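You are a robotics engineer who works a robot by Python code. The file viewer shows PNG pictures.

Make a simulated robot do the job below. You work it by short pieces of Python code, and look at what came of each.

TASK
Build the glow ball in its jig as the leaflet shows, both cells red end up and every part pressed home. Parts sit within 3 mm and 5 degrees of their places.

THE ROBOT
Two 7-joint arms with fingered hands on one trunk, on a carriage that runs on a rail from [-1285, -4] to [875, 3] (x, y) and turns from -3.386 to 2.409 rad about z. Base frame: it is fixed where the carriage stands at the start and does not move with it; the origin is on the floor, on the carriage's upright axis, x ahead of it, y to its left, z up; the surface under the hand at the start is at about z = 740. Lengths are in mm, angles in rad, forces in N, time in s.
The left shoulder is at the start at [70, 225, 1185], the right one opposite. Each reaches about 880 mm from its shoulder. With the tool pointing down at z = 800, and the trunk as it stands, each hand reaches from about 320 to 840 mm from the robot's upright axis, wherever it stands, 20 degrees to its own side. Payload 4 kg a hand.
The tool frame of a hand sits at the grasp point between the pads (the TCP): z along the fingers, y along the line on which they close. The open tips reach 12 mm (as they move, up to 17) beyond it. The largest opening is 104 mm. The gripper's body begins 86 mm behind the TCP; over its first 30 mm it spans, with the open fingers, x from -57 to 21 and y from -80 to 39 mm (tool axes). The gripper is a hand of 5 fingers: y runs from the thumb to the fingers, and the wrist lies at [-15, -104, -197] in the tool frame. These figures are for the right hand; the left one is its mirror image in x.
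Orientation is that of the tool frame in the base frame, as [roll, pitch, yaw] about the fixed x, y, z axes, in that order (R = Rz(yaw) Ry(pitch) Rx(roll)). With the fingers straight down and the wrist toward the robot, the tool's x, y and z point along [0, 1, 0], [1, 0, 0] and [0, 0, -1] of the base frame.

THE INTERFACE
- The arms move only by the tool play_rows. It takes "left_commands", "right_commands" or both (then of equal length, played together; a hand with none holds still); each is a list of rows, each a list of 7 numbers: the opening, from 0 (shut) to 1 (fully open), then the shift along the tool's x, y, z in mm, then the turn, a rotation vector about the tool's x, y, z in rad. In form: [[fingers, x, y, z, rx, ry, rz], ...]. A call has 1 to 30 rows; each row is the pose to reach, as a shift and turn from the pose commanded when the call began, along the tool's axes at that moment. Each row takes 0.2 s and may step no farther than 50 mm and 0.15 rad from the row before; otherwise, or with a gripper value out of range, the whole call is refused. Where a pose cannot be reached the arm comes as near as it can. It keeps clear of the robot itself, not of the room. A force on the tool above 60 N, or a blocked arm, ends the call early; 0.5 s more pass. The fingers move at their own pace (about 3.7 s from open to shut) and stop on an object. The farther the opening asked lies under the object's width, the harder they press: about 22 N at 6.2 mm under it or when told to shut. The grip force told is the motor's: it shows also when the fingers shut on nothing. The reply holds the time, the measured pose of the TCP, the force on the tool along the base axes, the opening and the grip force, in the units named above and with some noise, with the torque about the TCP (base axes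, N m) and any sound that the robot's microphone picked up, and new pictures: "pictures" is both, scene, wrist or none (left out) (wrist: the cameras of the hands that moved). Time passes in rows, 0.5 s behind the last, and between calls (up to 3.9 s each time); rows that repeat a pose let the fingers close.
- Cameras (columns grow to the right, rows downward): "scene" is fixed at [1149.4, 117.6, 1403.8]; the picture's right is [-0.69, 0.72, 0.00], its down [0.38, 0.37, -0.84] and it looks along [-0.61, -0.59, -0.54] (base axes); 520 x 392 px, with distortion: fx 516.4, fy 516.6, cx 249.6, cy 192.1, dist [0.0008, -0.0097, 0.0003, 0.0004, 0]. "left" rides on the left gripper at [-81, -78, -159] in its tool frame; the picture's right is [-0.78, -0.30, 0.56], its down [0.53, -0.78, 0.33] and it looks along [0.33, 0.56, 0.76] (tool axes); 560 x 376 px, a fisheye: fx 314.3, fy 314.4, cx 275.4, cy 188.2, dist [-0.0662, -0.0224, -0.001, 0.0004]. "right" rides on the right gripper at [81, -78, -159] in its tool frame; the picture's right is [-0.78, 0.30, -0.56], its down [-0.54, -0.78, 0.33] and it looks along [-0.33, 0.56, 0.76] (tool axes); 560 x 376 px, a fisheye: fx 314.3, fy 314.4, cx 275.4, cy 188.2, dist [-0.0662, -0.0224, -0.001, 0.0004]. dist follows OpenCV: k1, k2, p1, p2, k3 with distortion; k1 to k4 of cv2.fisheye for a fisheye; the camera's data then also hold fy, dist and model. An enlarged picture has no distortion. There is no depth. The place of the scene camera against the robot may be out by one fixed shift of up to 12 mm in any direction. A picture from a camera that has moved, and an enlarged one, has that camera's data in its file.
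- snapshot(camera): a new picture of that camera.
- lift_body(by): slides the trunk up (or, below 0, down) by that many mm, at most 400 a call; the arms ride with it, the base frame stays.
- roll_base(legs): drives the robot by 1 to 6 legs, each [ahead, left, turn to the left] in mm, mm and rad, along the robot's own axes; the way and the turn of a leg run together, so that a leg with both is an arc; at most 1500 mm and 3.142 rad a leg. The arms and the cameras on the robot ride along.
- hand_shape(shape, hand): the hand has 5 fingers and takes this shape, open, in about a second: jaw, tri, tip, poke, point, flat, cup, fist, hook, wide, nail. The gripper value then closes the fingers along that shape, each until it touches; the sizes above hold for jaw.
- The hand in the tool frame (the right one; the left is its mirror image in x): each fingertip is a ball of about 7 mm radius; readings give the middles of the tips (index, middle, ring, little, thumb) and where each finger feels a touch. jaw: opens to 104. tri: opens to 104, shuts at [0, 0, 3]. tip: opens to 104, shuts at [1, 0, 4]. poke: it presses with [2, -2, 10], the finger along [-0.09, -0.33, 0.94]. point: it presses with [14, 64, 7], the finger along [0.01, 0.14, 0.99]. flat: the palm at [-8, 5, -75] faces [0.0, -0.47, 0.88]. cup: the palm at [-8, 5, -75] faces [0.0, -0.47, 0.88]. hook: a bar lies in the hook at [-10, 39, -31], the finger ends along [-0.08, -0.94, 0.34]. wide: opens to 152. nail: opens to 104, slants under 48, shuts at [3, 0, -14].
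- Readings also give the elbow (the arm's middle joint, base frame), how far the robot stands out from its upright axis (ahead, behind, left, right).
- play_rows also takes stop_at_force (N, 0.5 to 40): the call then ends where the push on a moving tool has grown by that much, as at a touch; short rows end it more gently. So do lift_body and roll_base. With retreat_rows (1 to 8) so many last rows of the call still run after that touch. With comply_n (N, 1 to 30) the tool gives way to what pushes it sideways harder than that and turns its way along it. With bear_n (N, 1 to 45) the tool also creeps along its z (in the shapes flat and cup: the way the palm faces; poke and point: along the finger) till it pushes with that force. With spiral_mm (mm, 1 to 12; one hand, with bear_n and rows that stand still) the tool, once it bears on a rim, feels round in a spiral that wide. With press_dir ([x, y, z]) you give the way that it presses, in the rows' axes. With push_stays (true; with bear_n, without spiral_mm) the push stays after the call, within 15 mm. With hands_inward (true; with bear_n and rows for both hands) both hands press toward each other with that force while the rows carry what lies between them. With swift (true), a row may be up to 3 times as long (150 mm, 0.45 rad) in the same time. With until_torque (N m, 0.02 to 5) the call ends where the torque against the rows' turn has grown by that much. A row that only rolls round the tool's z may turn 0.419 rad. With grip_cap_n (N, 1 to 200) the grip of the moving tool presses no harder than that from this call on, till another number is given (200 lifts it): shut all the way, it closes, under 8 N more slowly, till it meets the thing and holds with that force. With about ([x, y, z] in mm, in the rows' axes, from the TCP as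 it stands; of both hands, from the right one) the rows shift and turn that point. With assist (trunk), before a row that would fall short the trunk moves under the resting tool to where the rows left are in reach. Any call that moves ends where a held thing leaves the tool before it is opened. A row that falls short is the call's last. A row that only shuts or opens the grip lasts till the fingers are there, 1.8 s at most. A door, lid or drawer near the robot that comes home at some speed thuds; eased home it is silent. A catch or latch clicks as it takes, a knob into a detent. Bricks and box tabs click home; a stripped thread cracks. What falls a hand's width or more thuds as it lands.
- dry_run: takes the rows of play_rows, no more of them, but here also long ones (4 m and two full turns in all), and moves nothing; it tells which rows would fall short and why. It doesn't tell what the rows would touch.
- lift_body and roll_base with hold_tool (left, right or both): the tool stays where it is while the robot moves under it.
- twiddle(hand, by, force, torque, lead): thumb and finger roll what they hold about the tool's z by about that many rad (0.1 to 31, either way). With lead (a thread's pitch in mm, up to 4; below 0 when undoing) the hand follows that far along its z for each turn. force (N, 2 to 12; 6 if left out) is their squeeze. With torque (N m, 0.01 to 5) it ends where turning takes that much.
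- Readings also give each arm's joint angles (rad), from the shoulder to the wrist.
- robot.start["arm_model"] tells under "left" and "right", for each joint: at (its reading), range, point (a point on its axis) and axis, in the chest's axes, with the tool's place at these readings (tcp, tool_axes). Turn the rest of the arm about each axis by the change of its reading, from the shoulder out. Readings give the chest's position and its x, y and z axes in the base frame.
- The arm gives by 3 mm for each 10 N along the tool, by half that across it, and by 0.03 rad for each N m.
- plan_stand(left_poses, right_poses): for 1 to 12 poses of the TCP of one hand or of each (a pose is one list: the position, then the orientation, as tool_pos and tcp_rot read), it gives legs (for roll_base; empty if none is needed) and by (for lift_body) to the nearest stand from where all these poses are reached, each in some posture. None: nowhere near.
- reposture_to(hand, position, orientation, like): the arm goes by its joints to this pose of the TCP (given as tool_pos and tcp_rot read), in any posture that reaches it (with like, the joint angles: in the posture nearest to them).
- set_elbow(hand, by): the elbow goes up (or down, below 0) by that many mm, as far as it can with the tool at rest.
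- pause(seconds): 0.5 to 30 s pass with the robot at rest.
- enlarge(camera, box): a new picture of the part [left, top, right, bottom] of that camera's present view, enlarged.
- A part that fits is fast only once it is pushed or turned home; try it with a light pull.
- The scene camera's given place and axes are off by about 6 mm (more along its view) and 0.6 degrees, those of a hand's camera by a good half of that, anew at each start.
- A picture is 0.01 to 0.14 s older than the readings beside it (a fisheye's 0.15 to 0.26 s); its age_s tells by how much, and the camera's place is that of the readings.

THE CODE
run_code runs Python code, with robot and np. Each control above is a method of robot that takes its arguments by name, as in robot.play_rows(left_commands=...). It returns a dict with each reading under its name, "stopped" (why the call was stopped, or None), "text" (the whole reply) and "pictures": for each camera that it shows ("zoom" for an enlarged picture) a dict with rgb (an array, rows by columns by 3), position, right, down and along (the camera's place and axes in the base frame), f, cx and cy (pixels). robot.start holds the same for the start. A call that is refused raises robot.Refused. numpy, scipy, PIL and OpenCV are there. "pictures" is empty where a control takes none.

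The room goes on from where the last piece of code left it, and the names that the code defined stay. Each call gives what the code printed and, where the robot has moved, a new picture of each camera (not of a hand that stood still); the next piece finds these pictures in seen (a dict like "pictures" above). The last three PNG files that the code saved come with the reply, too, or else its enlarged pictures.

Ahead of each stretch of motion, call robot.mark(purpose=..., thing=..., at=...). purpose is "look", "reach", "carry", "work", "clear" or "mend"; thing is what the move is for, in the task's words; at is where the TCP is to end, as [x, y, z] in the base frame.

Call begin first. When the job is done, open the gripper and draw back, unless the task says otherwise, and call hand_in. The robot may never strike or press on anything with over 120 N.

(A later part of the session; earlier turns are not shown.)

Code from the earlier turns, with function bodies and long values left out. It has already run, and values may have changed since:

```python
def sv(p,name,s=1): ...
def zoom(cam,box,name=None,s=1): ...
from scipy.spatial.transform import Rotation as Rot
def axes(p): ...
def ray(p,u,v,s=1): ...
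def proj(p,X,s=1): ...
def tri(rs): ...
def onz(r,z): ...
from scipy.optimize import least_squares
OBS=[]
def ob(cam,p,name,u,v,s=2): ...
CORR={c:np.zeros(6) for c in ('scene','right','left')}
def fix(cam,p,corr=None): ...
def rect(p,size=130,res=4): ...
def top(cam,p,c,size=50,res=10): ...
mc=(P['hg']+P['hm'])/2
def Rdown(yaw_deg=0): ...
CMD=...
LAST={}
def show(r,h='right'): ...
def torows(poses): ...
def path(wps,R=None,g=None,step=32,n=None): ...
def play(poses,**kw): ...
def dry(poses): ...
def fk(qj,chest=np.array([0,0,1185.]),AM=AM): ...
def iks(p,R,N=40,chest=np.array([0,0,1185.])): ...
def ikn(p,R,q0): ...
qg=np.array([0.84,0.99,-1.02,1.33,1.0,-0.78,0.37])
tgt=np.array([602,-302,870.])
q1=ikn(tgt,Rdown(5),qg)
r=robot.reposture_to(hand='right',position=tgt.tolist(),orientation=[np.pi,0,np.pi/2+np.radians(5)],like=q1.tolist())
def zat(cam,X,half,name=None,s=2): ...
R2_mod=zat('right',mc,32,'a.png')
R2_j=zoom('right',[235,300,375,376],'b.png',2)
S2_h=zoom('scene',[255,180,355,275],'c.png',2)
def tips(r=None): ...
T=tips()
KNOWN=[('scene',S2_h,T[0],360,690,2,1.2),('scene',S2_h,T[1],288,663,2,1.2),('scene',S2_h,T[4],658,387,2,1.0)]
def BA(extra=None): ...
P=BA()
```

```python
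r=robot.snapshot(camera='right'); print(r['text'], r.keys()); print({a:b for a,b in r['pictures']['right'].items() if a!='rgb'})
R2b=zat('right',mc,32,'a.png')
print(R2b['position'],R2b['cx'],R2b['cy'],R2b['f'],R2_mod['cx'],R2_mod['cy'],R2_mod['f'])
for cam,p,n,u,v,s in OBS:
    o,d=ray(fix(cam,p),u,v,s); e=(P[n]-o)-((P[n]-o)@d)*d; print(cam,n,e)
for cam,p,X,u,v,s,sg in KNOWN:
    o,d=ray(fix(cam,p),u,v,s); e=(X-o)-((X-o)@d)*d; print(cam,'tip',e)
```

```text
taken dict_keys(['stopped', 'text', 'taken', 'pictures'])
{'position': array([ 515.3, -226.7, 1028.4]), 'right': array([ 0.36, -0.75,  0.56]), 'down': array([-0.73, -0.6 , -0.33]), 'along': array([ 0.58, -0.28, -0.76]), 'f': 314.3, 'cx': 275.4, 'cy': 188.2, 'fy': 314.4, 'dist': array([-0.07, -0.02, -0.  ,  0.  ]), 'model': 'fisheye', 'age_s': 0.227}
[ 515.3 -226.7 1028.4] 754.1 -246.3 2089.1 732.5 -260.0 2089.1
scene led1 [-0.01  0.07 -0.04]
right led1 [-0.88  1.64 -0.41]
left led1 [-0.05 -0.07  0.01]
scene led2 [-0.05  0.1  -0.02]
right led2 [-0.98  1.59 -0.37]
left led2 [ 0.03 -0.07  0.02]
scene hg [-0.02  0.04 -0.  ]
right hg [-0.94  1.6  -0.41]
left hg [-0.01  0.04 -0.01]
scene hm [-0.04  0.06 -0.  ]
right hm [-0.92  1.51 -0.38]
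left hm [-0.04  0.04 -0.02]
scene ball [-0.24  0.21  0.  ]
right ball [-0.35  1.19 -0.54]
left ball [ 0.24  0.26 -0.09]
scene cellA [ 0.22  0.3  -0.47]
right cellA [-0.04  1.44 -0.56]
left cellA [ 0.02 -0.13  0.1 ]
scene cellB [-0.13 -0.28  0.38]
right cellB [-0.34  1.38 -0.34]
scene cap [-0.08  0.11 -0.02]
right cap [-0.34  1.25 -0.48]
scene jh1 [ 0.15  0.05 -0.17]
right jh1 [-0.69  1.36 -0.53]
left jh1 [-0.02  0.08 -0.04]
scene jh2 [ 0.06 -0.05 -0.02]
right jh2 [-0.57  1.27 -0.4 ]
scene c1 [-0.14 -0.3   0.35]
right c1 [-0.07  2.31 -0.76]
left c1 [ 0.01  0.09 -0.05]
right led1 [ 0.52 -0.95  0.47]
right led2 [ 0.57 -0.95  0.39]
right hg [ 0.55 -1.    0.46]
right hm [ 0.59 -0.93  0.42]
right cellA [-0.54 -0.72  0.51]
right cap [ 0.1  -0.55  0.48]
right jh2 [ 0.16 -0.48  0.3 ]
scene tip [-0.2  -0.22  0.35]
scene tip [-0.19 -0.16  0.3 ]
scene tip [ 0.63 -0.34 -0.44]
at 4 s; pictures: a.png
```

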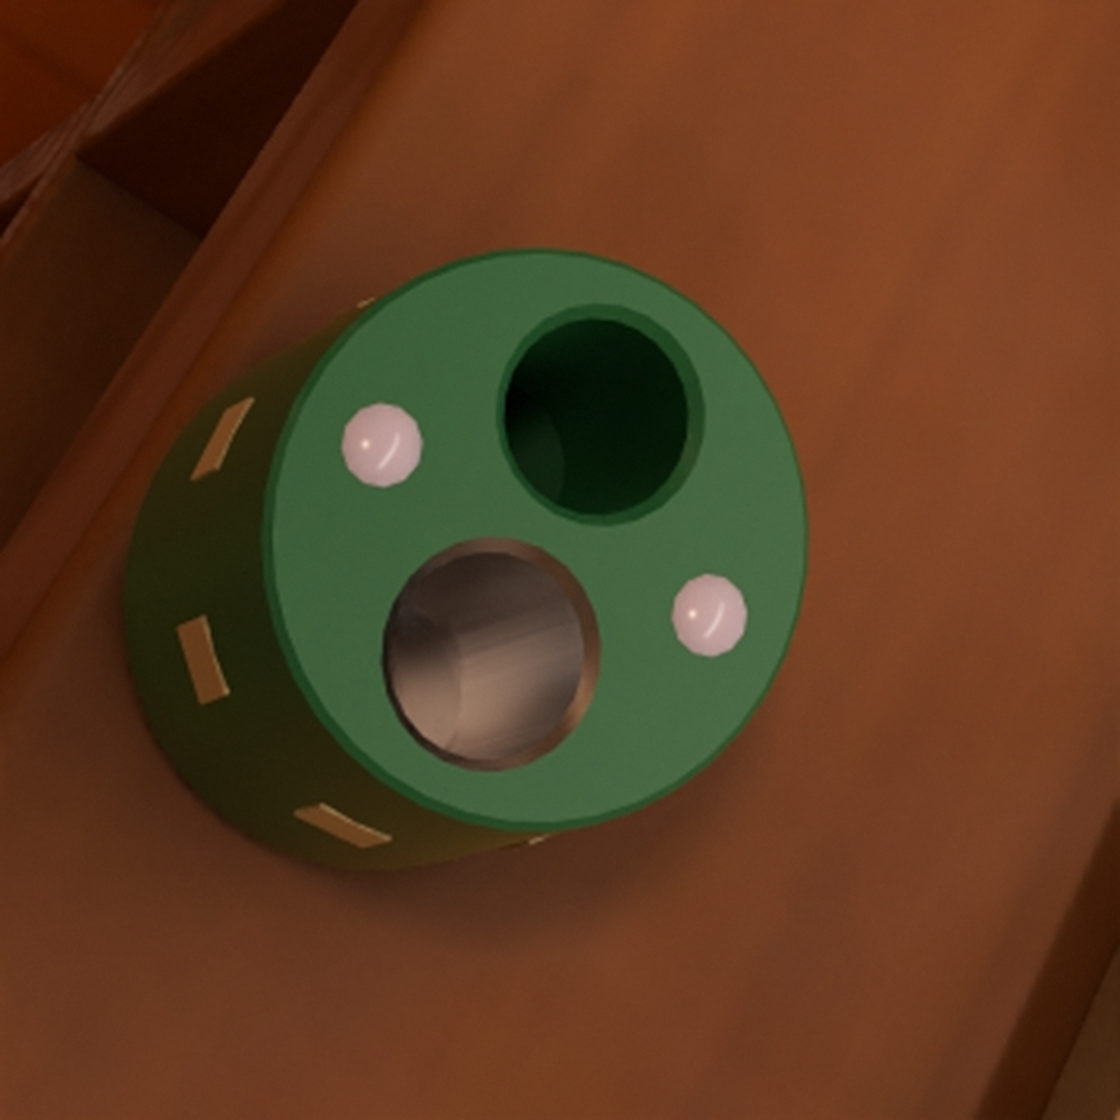

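```python
mc=(P['hg']+P['hm'])/2
robot.mark(purpose='reach',thing='green light module',at=[603,-302,765])
r=play(path([[603.1,-302.2,765]],g=0.54,n=9))
R3=zat('right',mc,62,'a.png'); S3=zat('scene',mc,40,'b.png'); L3=zat('left',mc,30,'c.png')
for n in ('led1','led2','hg','hm'): print(n,proj(fix('right',R3),P[n],2))
print(tips());print(proj(fix('right',R3),tips(),2));print(proj(fix('scene',S3),tips(),2));print(proj(fix('left',L3),tips(),2))
```

```text
clock: 6.5
right_tool_pos: [602.6, -301.1, 764.7]
right_tcp_rot: [-3.141, -0.001, 1.658]
right_contact_force: [-0.8, 0.8, -1.3]
right_torque: [-0.03, -0.03, 0.02]
right_opening: 54.9
right_gripper_force: 0.1
right_shape: tri
right_fingertips: [[9.0, 34.9, 3.6], [-9.0, 34.7, 4.1], [-25.7, -7.6, -54.7], [-37.1, -7.7, -62.0], [0.0, -35.9, 2.7]]
right_joint angles: [0.712, 0.899, -1.011, 1.574, 0.7, -0.86, 0.642]
right_elbow: [225.2, -479.3, 1019.8]
right joints allow a turn about the tool's z of: [2.793, -1.92]
robot x, y, heading: [2.1, -1.4, 0.005]
chest position: [-0.2, 0.9, 1183.9]
cmd [ 603.1 -302.2  765. ]
led1 [[702.36 613.9 ]]
led2 [[430.61 449.5 ]]
hg [[603.62 434.52]]
hm [[532.16 639.13]]
[[ 636.58 -289.09  761.09]
 [ 637.95 -307.04  760.57]
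 [ 597.3  -327.42  819.38]
 [ 598.2  -338.79  826.67]
 [ 566.83 -304.22  762.02]]
[[ 541.49  119.91]
 [ 711.76  242.82]
 [1325.51  677.01]
 [1561.66  750.13]
 [ 314.91 1036.24]]
[[440.9  614.53]
 [335.39 556.83]
 [432.68  23.46]
 [368.31 -51.11]
 [678.89 307.77]]
[[181.77 421.07]
 [296.14 356.89]
 [796.14 376.22]
 [916.43 303.12]
 [675.16 759.75]]
at 7 s; pictures: scene, right, a.png, b.png, c.png
```

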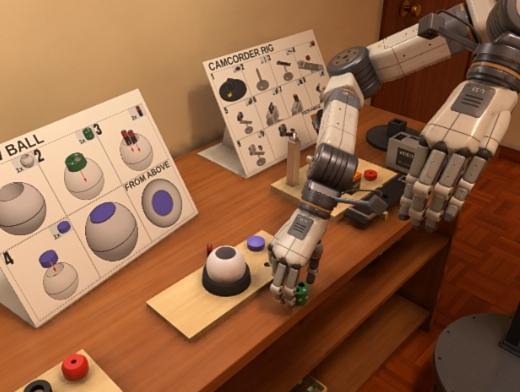

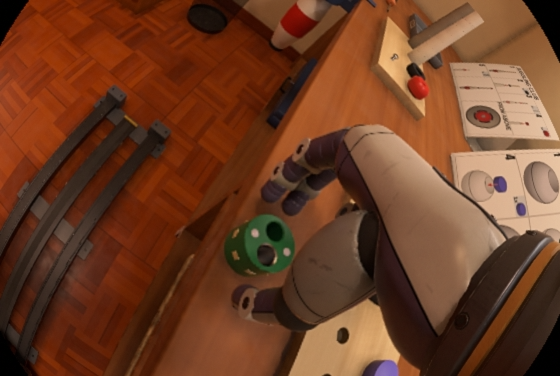

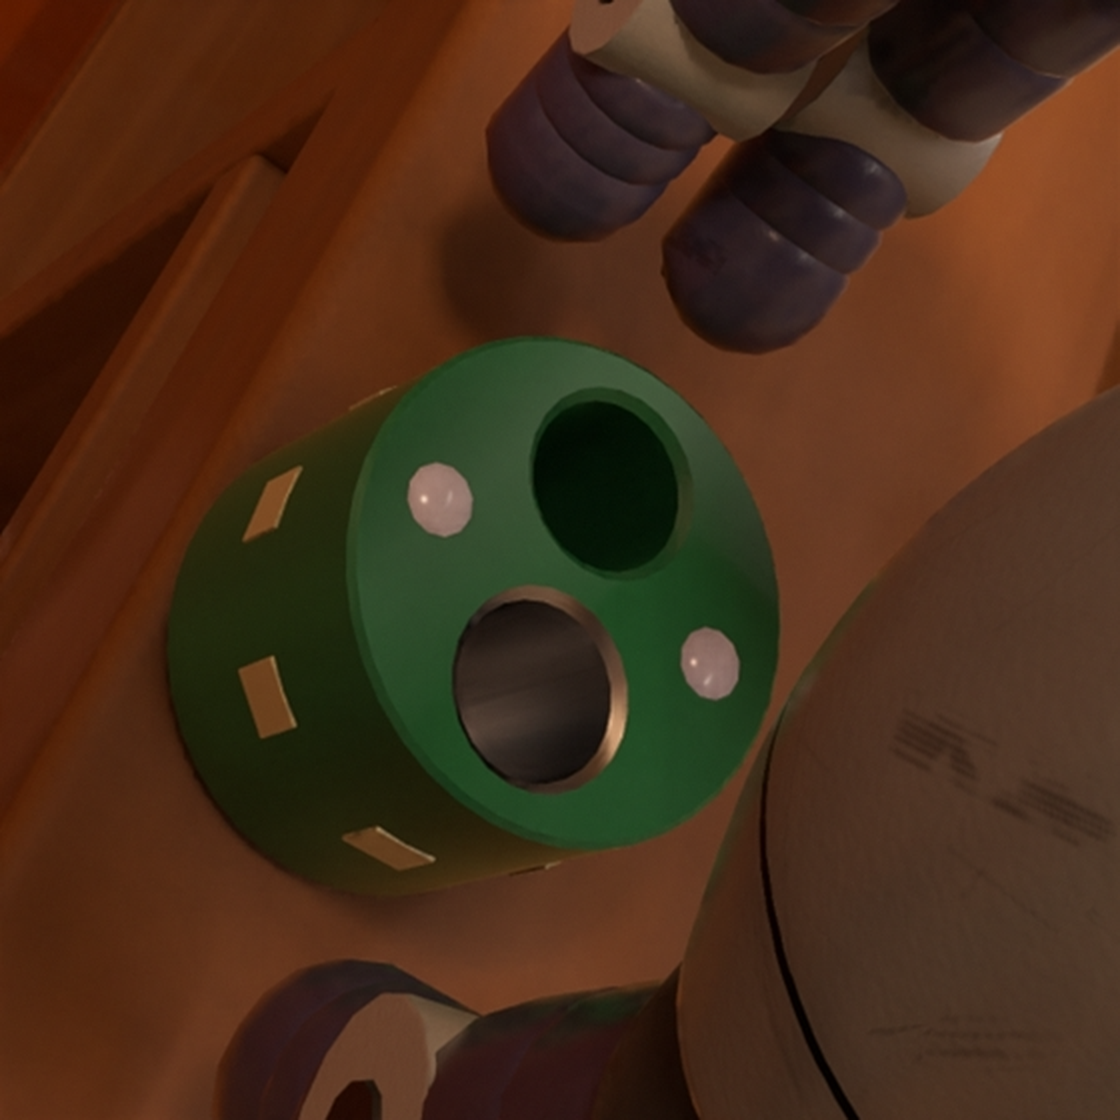

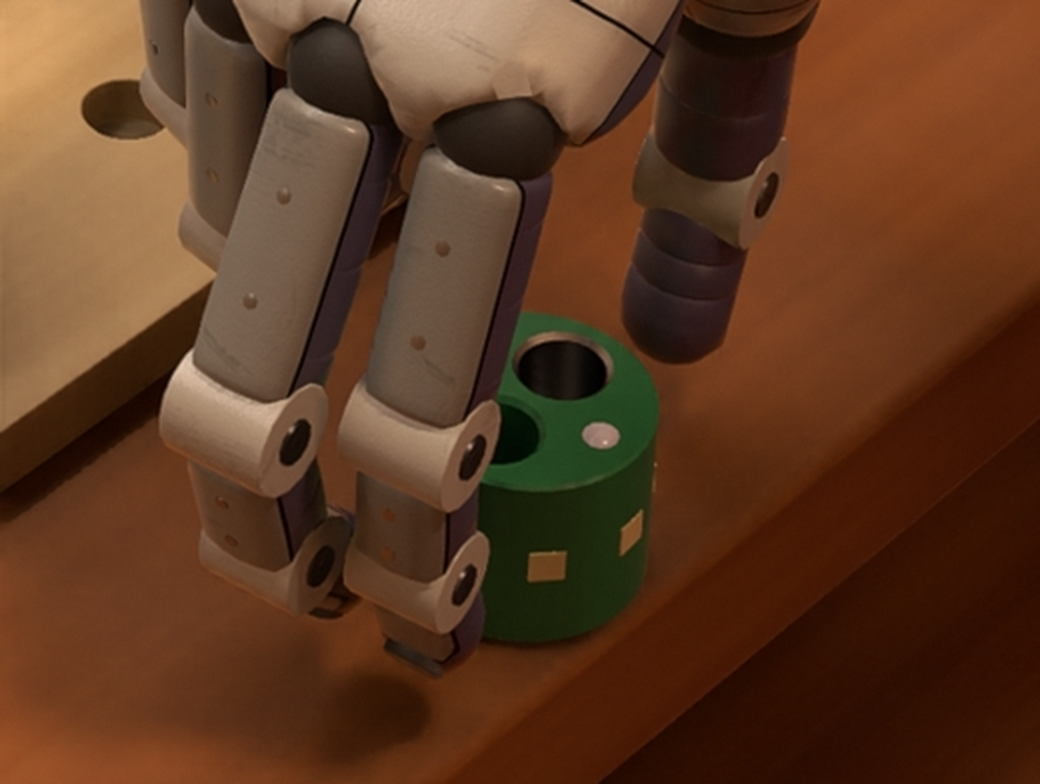

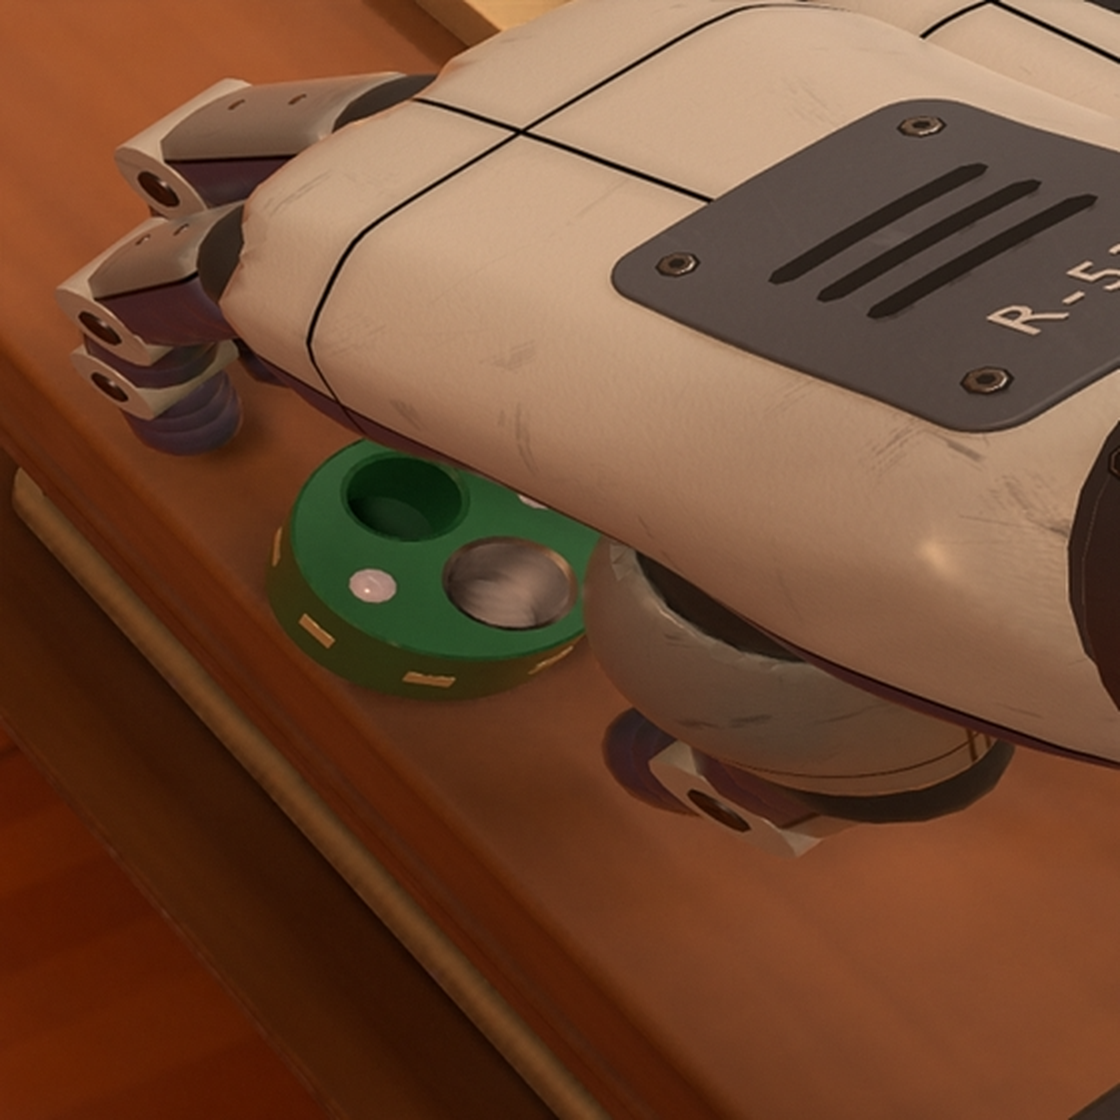

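```python
OBS[:]=[o for o in OBS if o[1] is not R2_mod and o[1] is not R2_j]
for n,a in [('led1',(710,663)),('led2',(440,499)),('hg',(611,483)),('hm',(540,690))]: ob('right',R3,n,*a)
T=tips()
KNOWN+=[('right',R3,T[0],577,151,2,.8),('right',R3,T[1],753,263,2,.8),('right',R3,T[4],325,1068,2,1.0),('scene',S3,T[4],674,311,2,.8),('scene',S3,T[0],436,622,2,1.2),('left',L3,T[0],183,416,2,1.0),('left',L3,T[4],668,758,2,1.2)]
P=BA()
mc=(P['hg']+P['hm'])/2; print(mc)
```

```text
cost 38.398039480703865
scene [ 1.49 -1.1  -5.66] [-0.04 -0.69  0.03]
right [3.07 0.54 3.22] [-0.09 -0.2  -0.27]
left [-0.85  2.55  0.76] [-0.52  0.11 -0.  ]
[-0.27  0.3  -0.03] [-0.04 -0.05 -0.  ]
[ 0.54 -0.28  0.07] [ 0.03  0.06 -0.01]
ball [ 665.28 -423.4   816.89] [0.62 0.66 0.78]
c1 [ 806.87 -483.04  750.91] [0.88 0.86 0.75]
cap [ 556.27 -452.96  766.13] [0.68 0.73 0.97]
cellA [ 633.21 -506.81  769.71] [0.66 0.73 0.83]
cellB [ 445.25 -430.77  769.61] [0.61 0.6  0.84]
hg [ 610.41 -301.55  769.58] [0.41 0.43 0.64]
hm [ 593.89 -303.03  769.7 ] [0.4  0.43 0.65]
jh1 [ 580.26 -398.73  751.02] [0.48 0.53 0.74]
jh2 [ 540.23 -398.69  751.05] [0.5  0.54 0.74]
led1 [ 603.32 -314.32  769.77] [0.41 0.44 0.64]
led2 [ 601.08 -290.24  769.67] [0.4  0.43 0.65]
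[ 602.15 -302.29  769.64]
at 7 s; pictures: none, as the robot has not moved
```

```python
def hold(g,n): return [(g,CMD['p'].copy(),CMD['R'])]*n
r=play(hold(0.0,2),grip_cap_n=12)
R4=zat('right',mc,62,'a.png'); S4=zat('scene',mc,40,'b.png')
```

```text
clock: 8.7
right_tool_pos: [603.1, -302.2, 765.7]
right_tcp_rot: [3.14, -0.001, 1.658]
right_contact_force: [0.8, -0.2, -0.2]
right_mean force: [0.03, 0.11, -0.07]
right_torque: [-0.04, -0.04, 0.03]
right_opening: 26.5
right_gripper_force: 11.7
right_shape: tri
right_fingertips: [[8.5, 19.5, 4.2], [-9.3, 20.2, 4.6], [-24.7, -8.0, -62.0], [-35.7, -7.8, -67.3], [0.6, -22.4, 2.6]]
right_touch: [[8.5, 14.2, 4.4], [-5.9, 15.0, 4.1], -, -, [-1.4, -18.1, 3.3]]
right_joint angles: [0.712, 0.897, -1.011, 1.571, 0.702, -0.859, 0.641]
right_elbow: [225.2, -479.3, 1019.8]
right joints allow a turn about the tool's z of: [2.793, -1.92]
robot x, y, heading: [2.1, -1.4, 0.005]
chest position: [-0.2, 0.9, 1183.9]
cmd [ 603.1 -302.2  765. ]
at 9 s; pictures: scene, right, a.png, b.png
```

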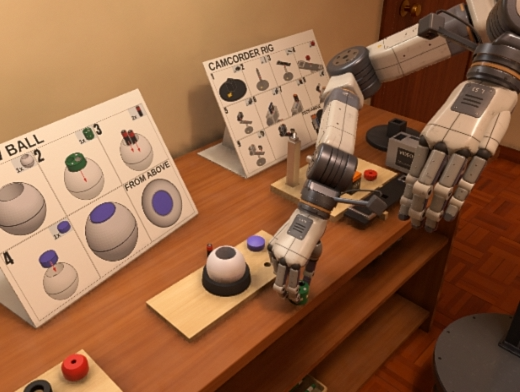

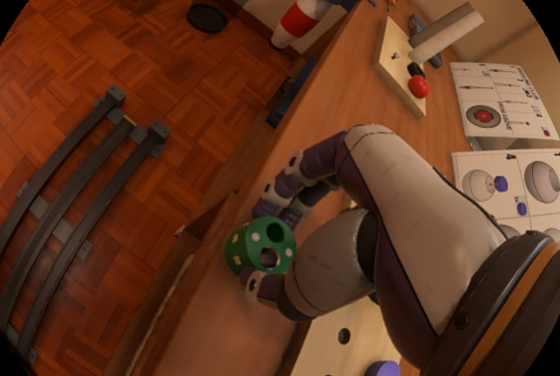

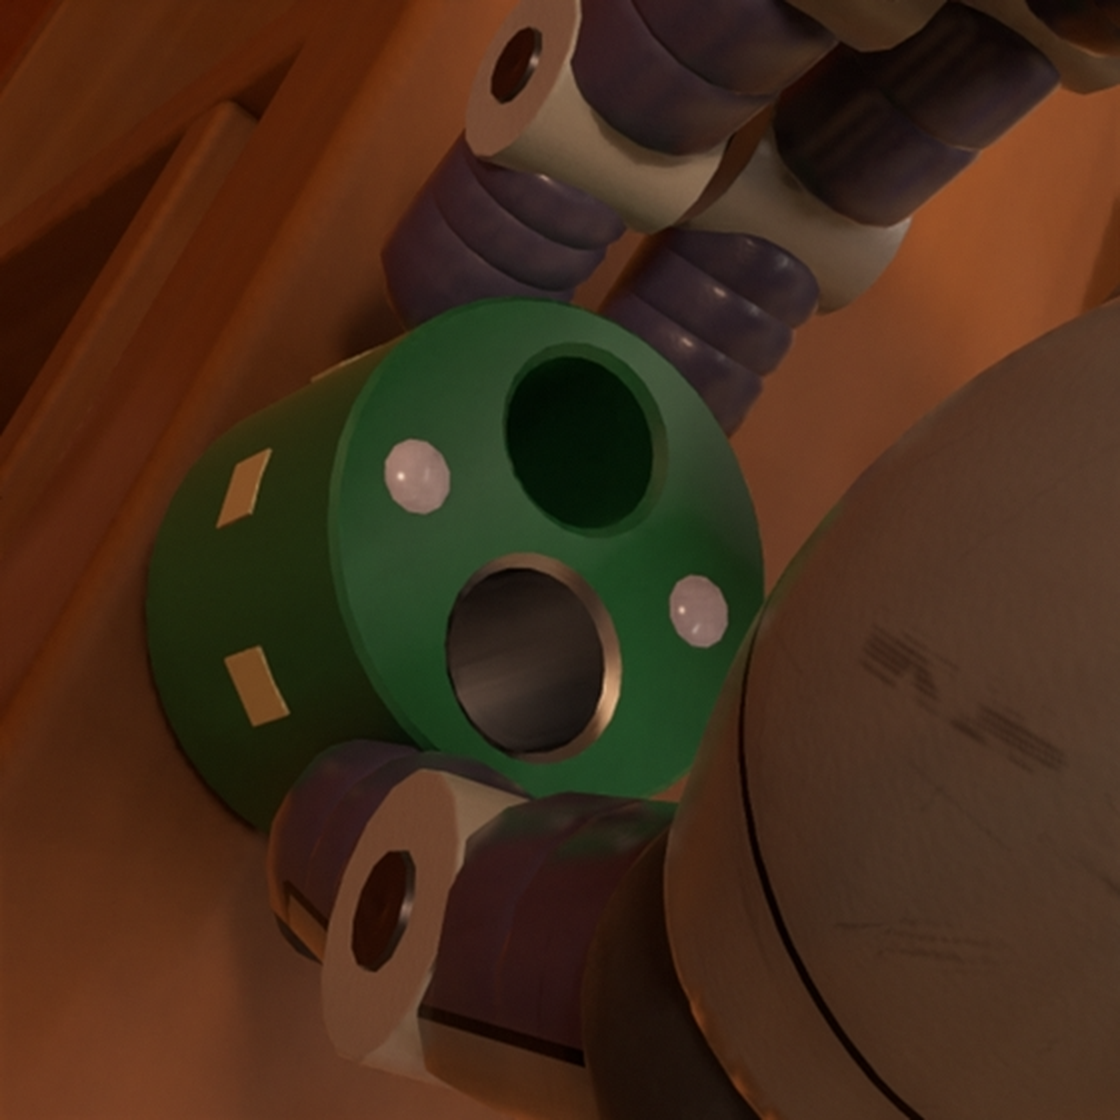

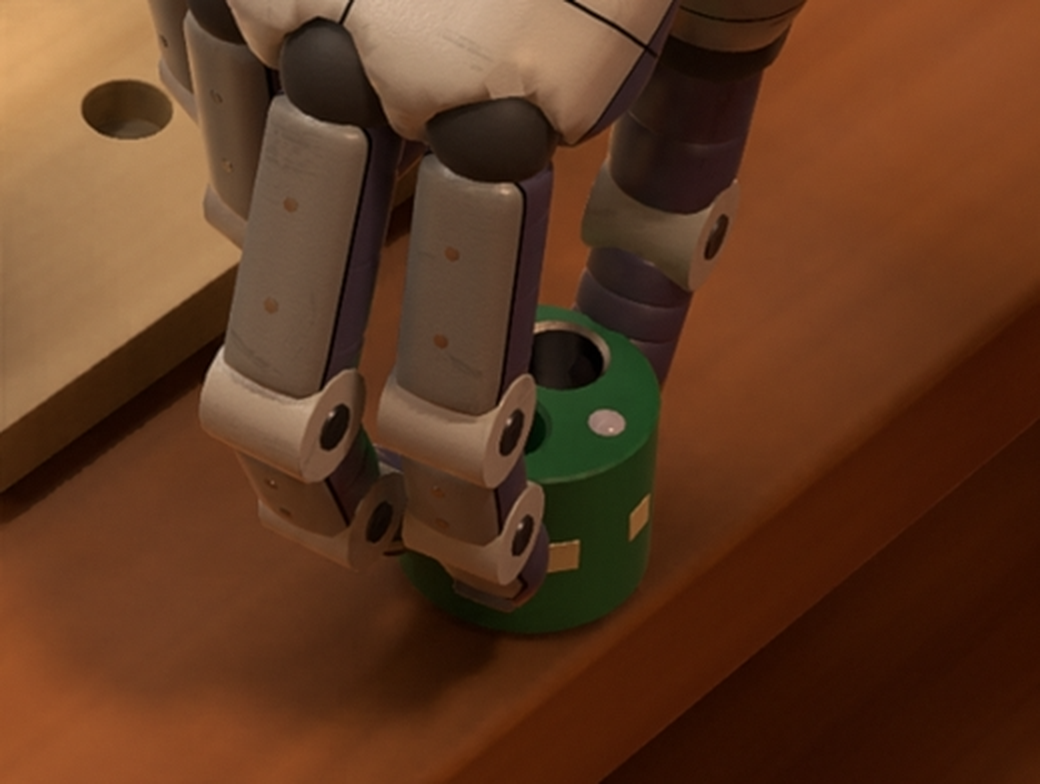

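```python
q=fix('right',R4)
l1=onz(ray(q,699,611,2),769.7);l2=onz(ray(q,417,476,2),769.7)
myaw=np.degrees(np.arctan2(*(l2-l1)[[1,0]]))-90; mc4=(l1+l2)/2; print(myaw,mc4,np.linalg.norm(l2-l1))
def tool(r=None):
    r=r or LAST; return np.array(r['right_tool_pos'],float),Rot.from_euler('xyz',r['right_tcp_rot'])
tp,tR=tool(); off=tR.inv().apply(mc4-tp); print(off)
Rt=Rdown(5-myaw); B=P['ball'].copy()
tg=np.r_[B[:2]-Rt.apply(off)[:2],849.]
robot.mark(purpose='carry',thing='green light module',at=[float(tg[0]),float(tg[1]),828])
p0=CMD['p'].copy()
ps=path([p0+[0,0,40],np.r_[p0[:2]+(tg[:2]-p0[:2])*0.3,852],np.r_[p0[:2]+(tg[:2]-p0[:2])*0.75,862],tg],R=Rt,n=13)
r=play(ps)
R5=zat('right',B+[0,0,18],70,'a.png'); S5=zat('scene',B+[0,0,15],40,'b.png'); L5=zat('left',B+[0,0,15],22,'c.png')
```

```text
10.78625746236861 [ 601.37 -302.56  769.7 ] 24.505263035826335
[-0.2  -1.75 -4.  ]
clock: 11.6
right_tool_pos: [668.3, -423.3, 849.4]
right_tcp_rot: [-3.138, 0.002, 1.472]
right_contact_force: [0.4, -0.1, -0.2]
right_torque: [-0.02, -0.03, 0.01]
right_opening: 27.7
right_gripper_force: 8.6
right_shape: tri
right_fingertips: [[8.9, 18.0, 4.1], [-7.6, 18.6, 3.9], [-24.9, -4.0, -66.5], [-36.5, -5.5, -69.7], [0.5, -23.3, 2.5]]
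right_touch: [[8.0, 13.3, 3.5], [-5.9, 15.3, 3.0], -, -, [1.0, -17.2, 3.1]]
right_joint angles: [0.901, 0.925, -0.913, 1.297, 0.927, -0.955, 0.426]
right_elbow: [249.1, -488.3, 1059.0]
right joints allow a turn about the tool's z of: [1.92, -1.222]
robot x, y, heading: [2.1, -1.4, 0.005]
chest position: [-0.1, 0.9, 1184.9]
cmd [ 667.04 -423.37  849.  ]
at 12 s; pictures: scene, right, a.png, b.png, c.png
```

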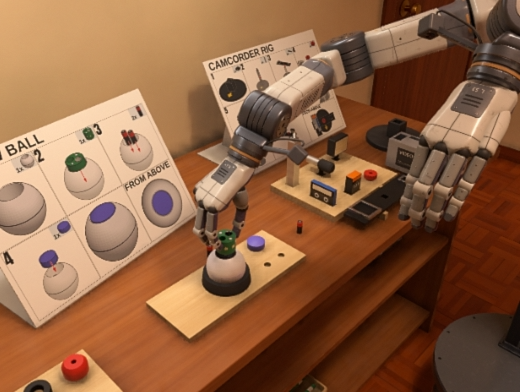

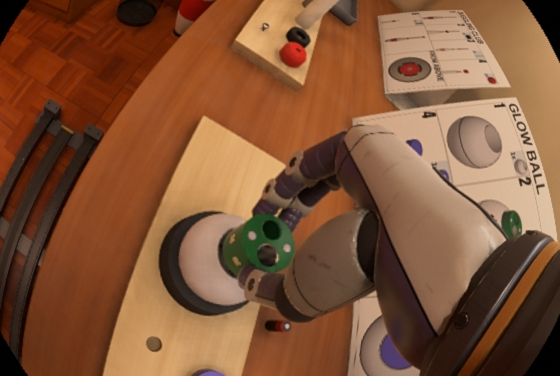

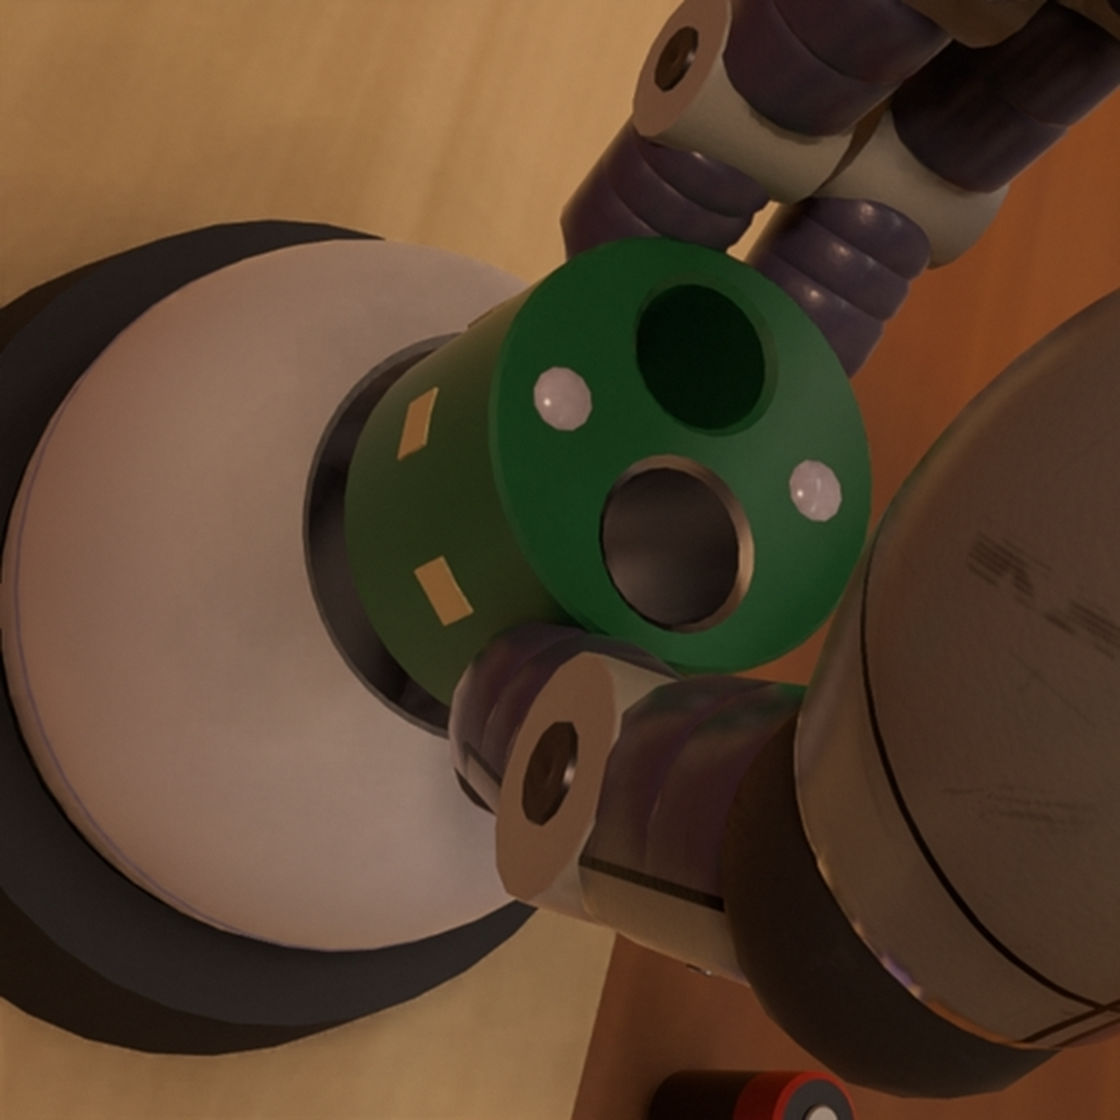

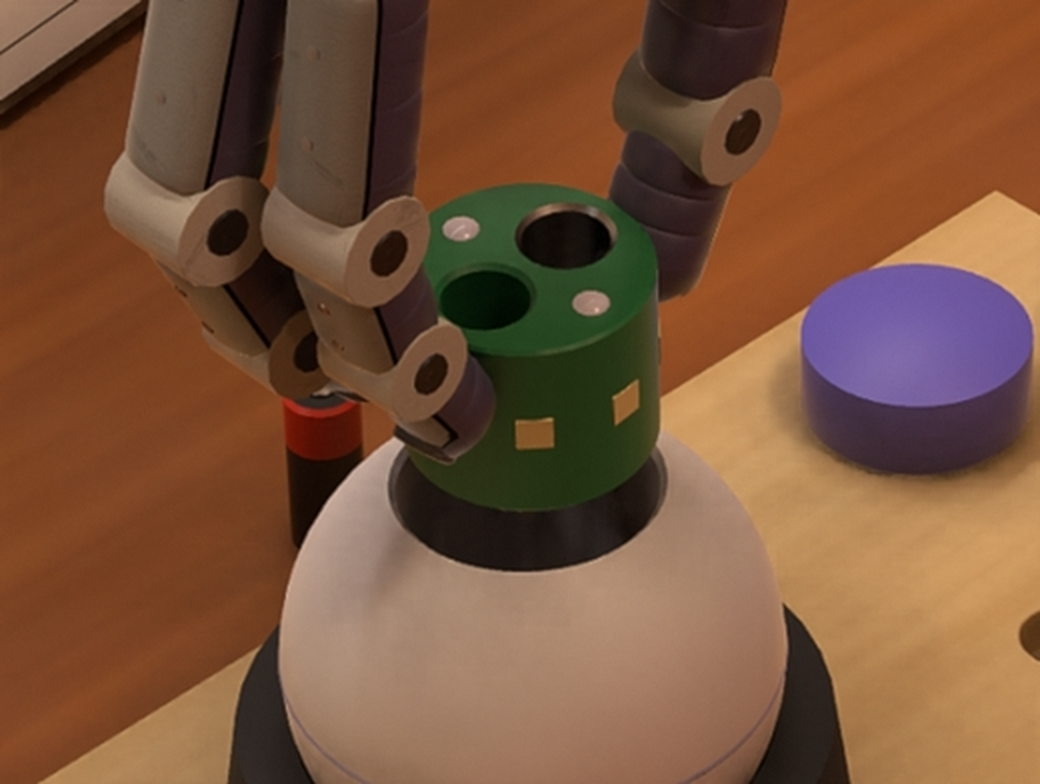

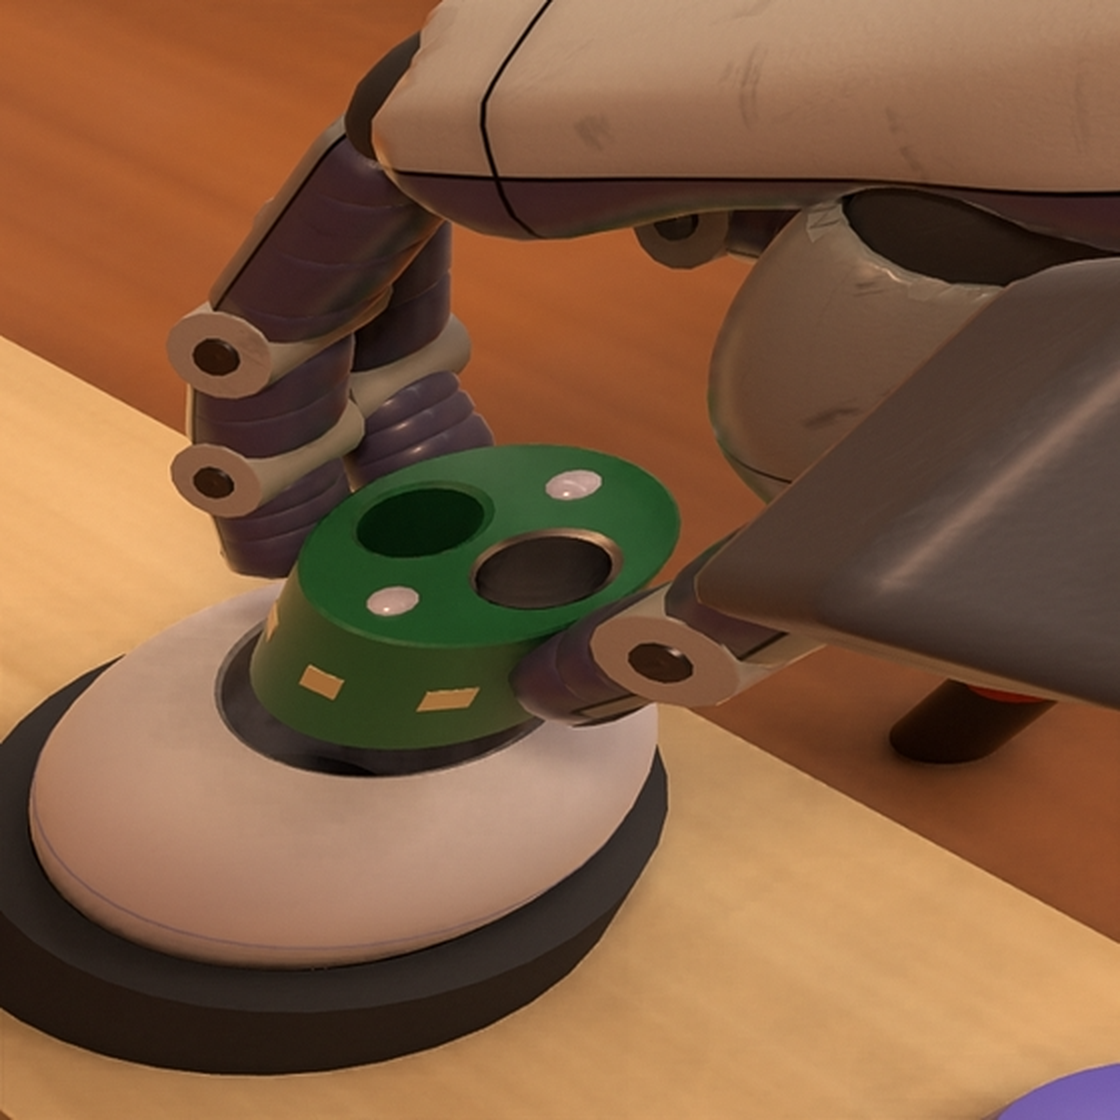

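```python
qs,ql,qr=fix('scene',S5),fix('left',L5),fix('right',R5)
F={}
for n,a,b,c in [('led1',(461,229),(573,485),(815,490)),('led2',(591,303),(393,601),(563,398)),('hg',(486,296),(425,519),(707,356)),('hm',(566,236),(547,569),(677,543))]:
    F[n]=tri([ray(qs,*a,2),ray(ql,*b,2),ray(qr,*c,2)]); print(n,F[n],tri([ray(qs,*a,2),ray(ql,*b,2)]))
d=F['led2'][0]-F['led1'][0]; print('yaw',np.degrees(np.arctan2(d[1],d[0]))-90, (F['led2'][0]+F['led1'][0])/2)
def circ(obs,c0,r0,fixr=False,fixz=False):
    rs=[ray(q,u,v,2) for q,pts in obs for u,v in pts]
    def res(x):
        r=[np.linalg.norm(onz(a,x[2])[:2]-x[:2])-x[3] for a in rs]
        return r+[(x[3]-r0)*(100 if fixr else 0.001),(x[2]-c0[2])*(100 if fixz else 0.001)]
    s=least_squares(res,np.r_[c0,r0]); return s.x,np.abs(s.fun).max().round(2)
rimS=[(387,485),(400,525),(450,559),(526,572),(600,559),(650,525),(668,482)]
rimL=[(215,690),(228,655),(240,738),(300,768),(370,777),(450,769),(520,742)]
rimR=[(303,520),(318,440),(360,380),(420,342),(318,603),(360,677),(420,727)]
print('rim',circ([(qs,rimS),(ql,rimL)],B,19.3),circ([(qr,rimR)],B,19.4,True,True))
botS=[(420,470),(470,501),(536,511),(600,499),(645,467)]
botL=[(250,672),(265,712),(320,741),(390,749),(470,739),(525,721)]
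botR=[(345,510),(358,440),(358,585),(390,645),(440,697)]
print('bot',circ([(qs,botS),(ql,botL),(qr,botR)],B+[0,0,7],17.8,True))
```

```text
led1 (array([ 666.9, -433. ,  856.5]), [0.6, 0.8, 0.6]) (array([ 666.5, -433.5,  855.9]), [0.6, 0.6])
led2 (array([ 664.9, -409. ,  855.4]), [0.6, 1.0, 0.7]) (array([ 664.4, -409.6,  854.7]), [0.6, 0.6])
hg (array([ 673.9, -420.5,  855.5]), [0.5, 0.8, 0.6]) (array([ 673.5, -421.1,  854.9]), [0.5, 0.5])
hm (array([ 657.6, -421.8,  856.2]), [0.5, 0.9, 0.7]) (array([ 657.1, -422.5,  855.5]), [0.5, 0.5])
yaw 4.763641690726175 [ 665.9  -421.    855.95]
rim (array([ 665.65, -423.24,  817.11,   19.77]), np.float64(0.25)) (array([ 666.92, -423.5 ,  816.89,   19.4 ]), np.float64(0.19))
bot (array([ 664.73, -421.97,  826.39,   17.8 ]), np.float64(1.0))
at 12 s; pictures: none, as the robot has not moved
```

```python
yaw=5-myaw-4.8
r=play(path([[668.7,-424.7,842.5]],R=Rdown(yaw),n=4))
R6=zat('right',B+[0,0,18],70,'a.png'); S6=zat('scene',B+[0,0,15],40,'b.png'); L6=zat('left',B+[0,0,15],22,'c.png')
```

```text
clock: 12.7
right_tool_pos: [668.1, -424.3, 842.3]
right_tcp_rot: [3.141, 0.001, 1.389]
right_contact_force: [0.2, -0.4, -0.4]
right_torque: [0.01, -0.01, -0.01]
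right_opening: 27.7
right_gripper_force: 8.5
right_shape: tri
right_fingertips: [[8.9, 18.0, 4.1], [-7.6, 18.6, 3.9], [-24.9, -4.0, -66.5], [-36.5, -5.5, -69.7], [0.5, -23.3, 2.5]]
right_touch: [[8.7, 14.4, 3.9], [-5.9, 15.4, 3.7], -, -, [0.5, -16.9, 3.7]]
right_joint angles: [0.909, 0.92, -0.948, 1.299, 0.862, -0.96, 0.555]
right_elbow: [249.3, -483.9, 1059.2]
right joints allow a turn about the tool's z of: [1.745, -1.222]
robot x, y, heading: [2.1, -1.4, 0.005]
chest position: [-0.2, 0.8, 1184.3]
cmd [ 668.7 -424.7  842.5]
at 13 s; pictures: scene, right, a.png, b.png, c.png
```

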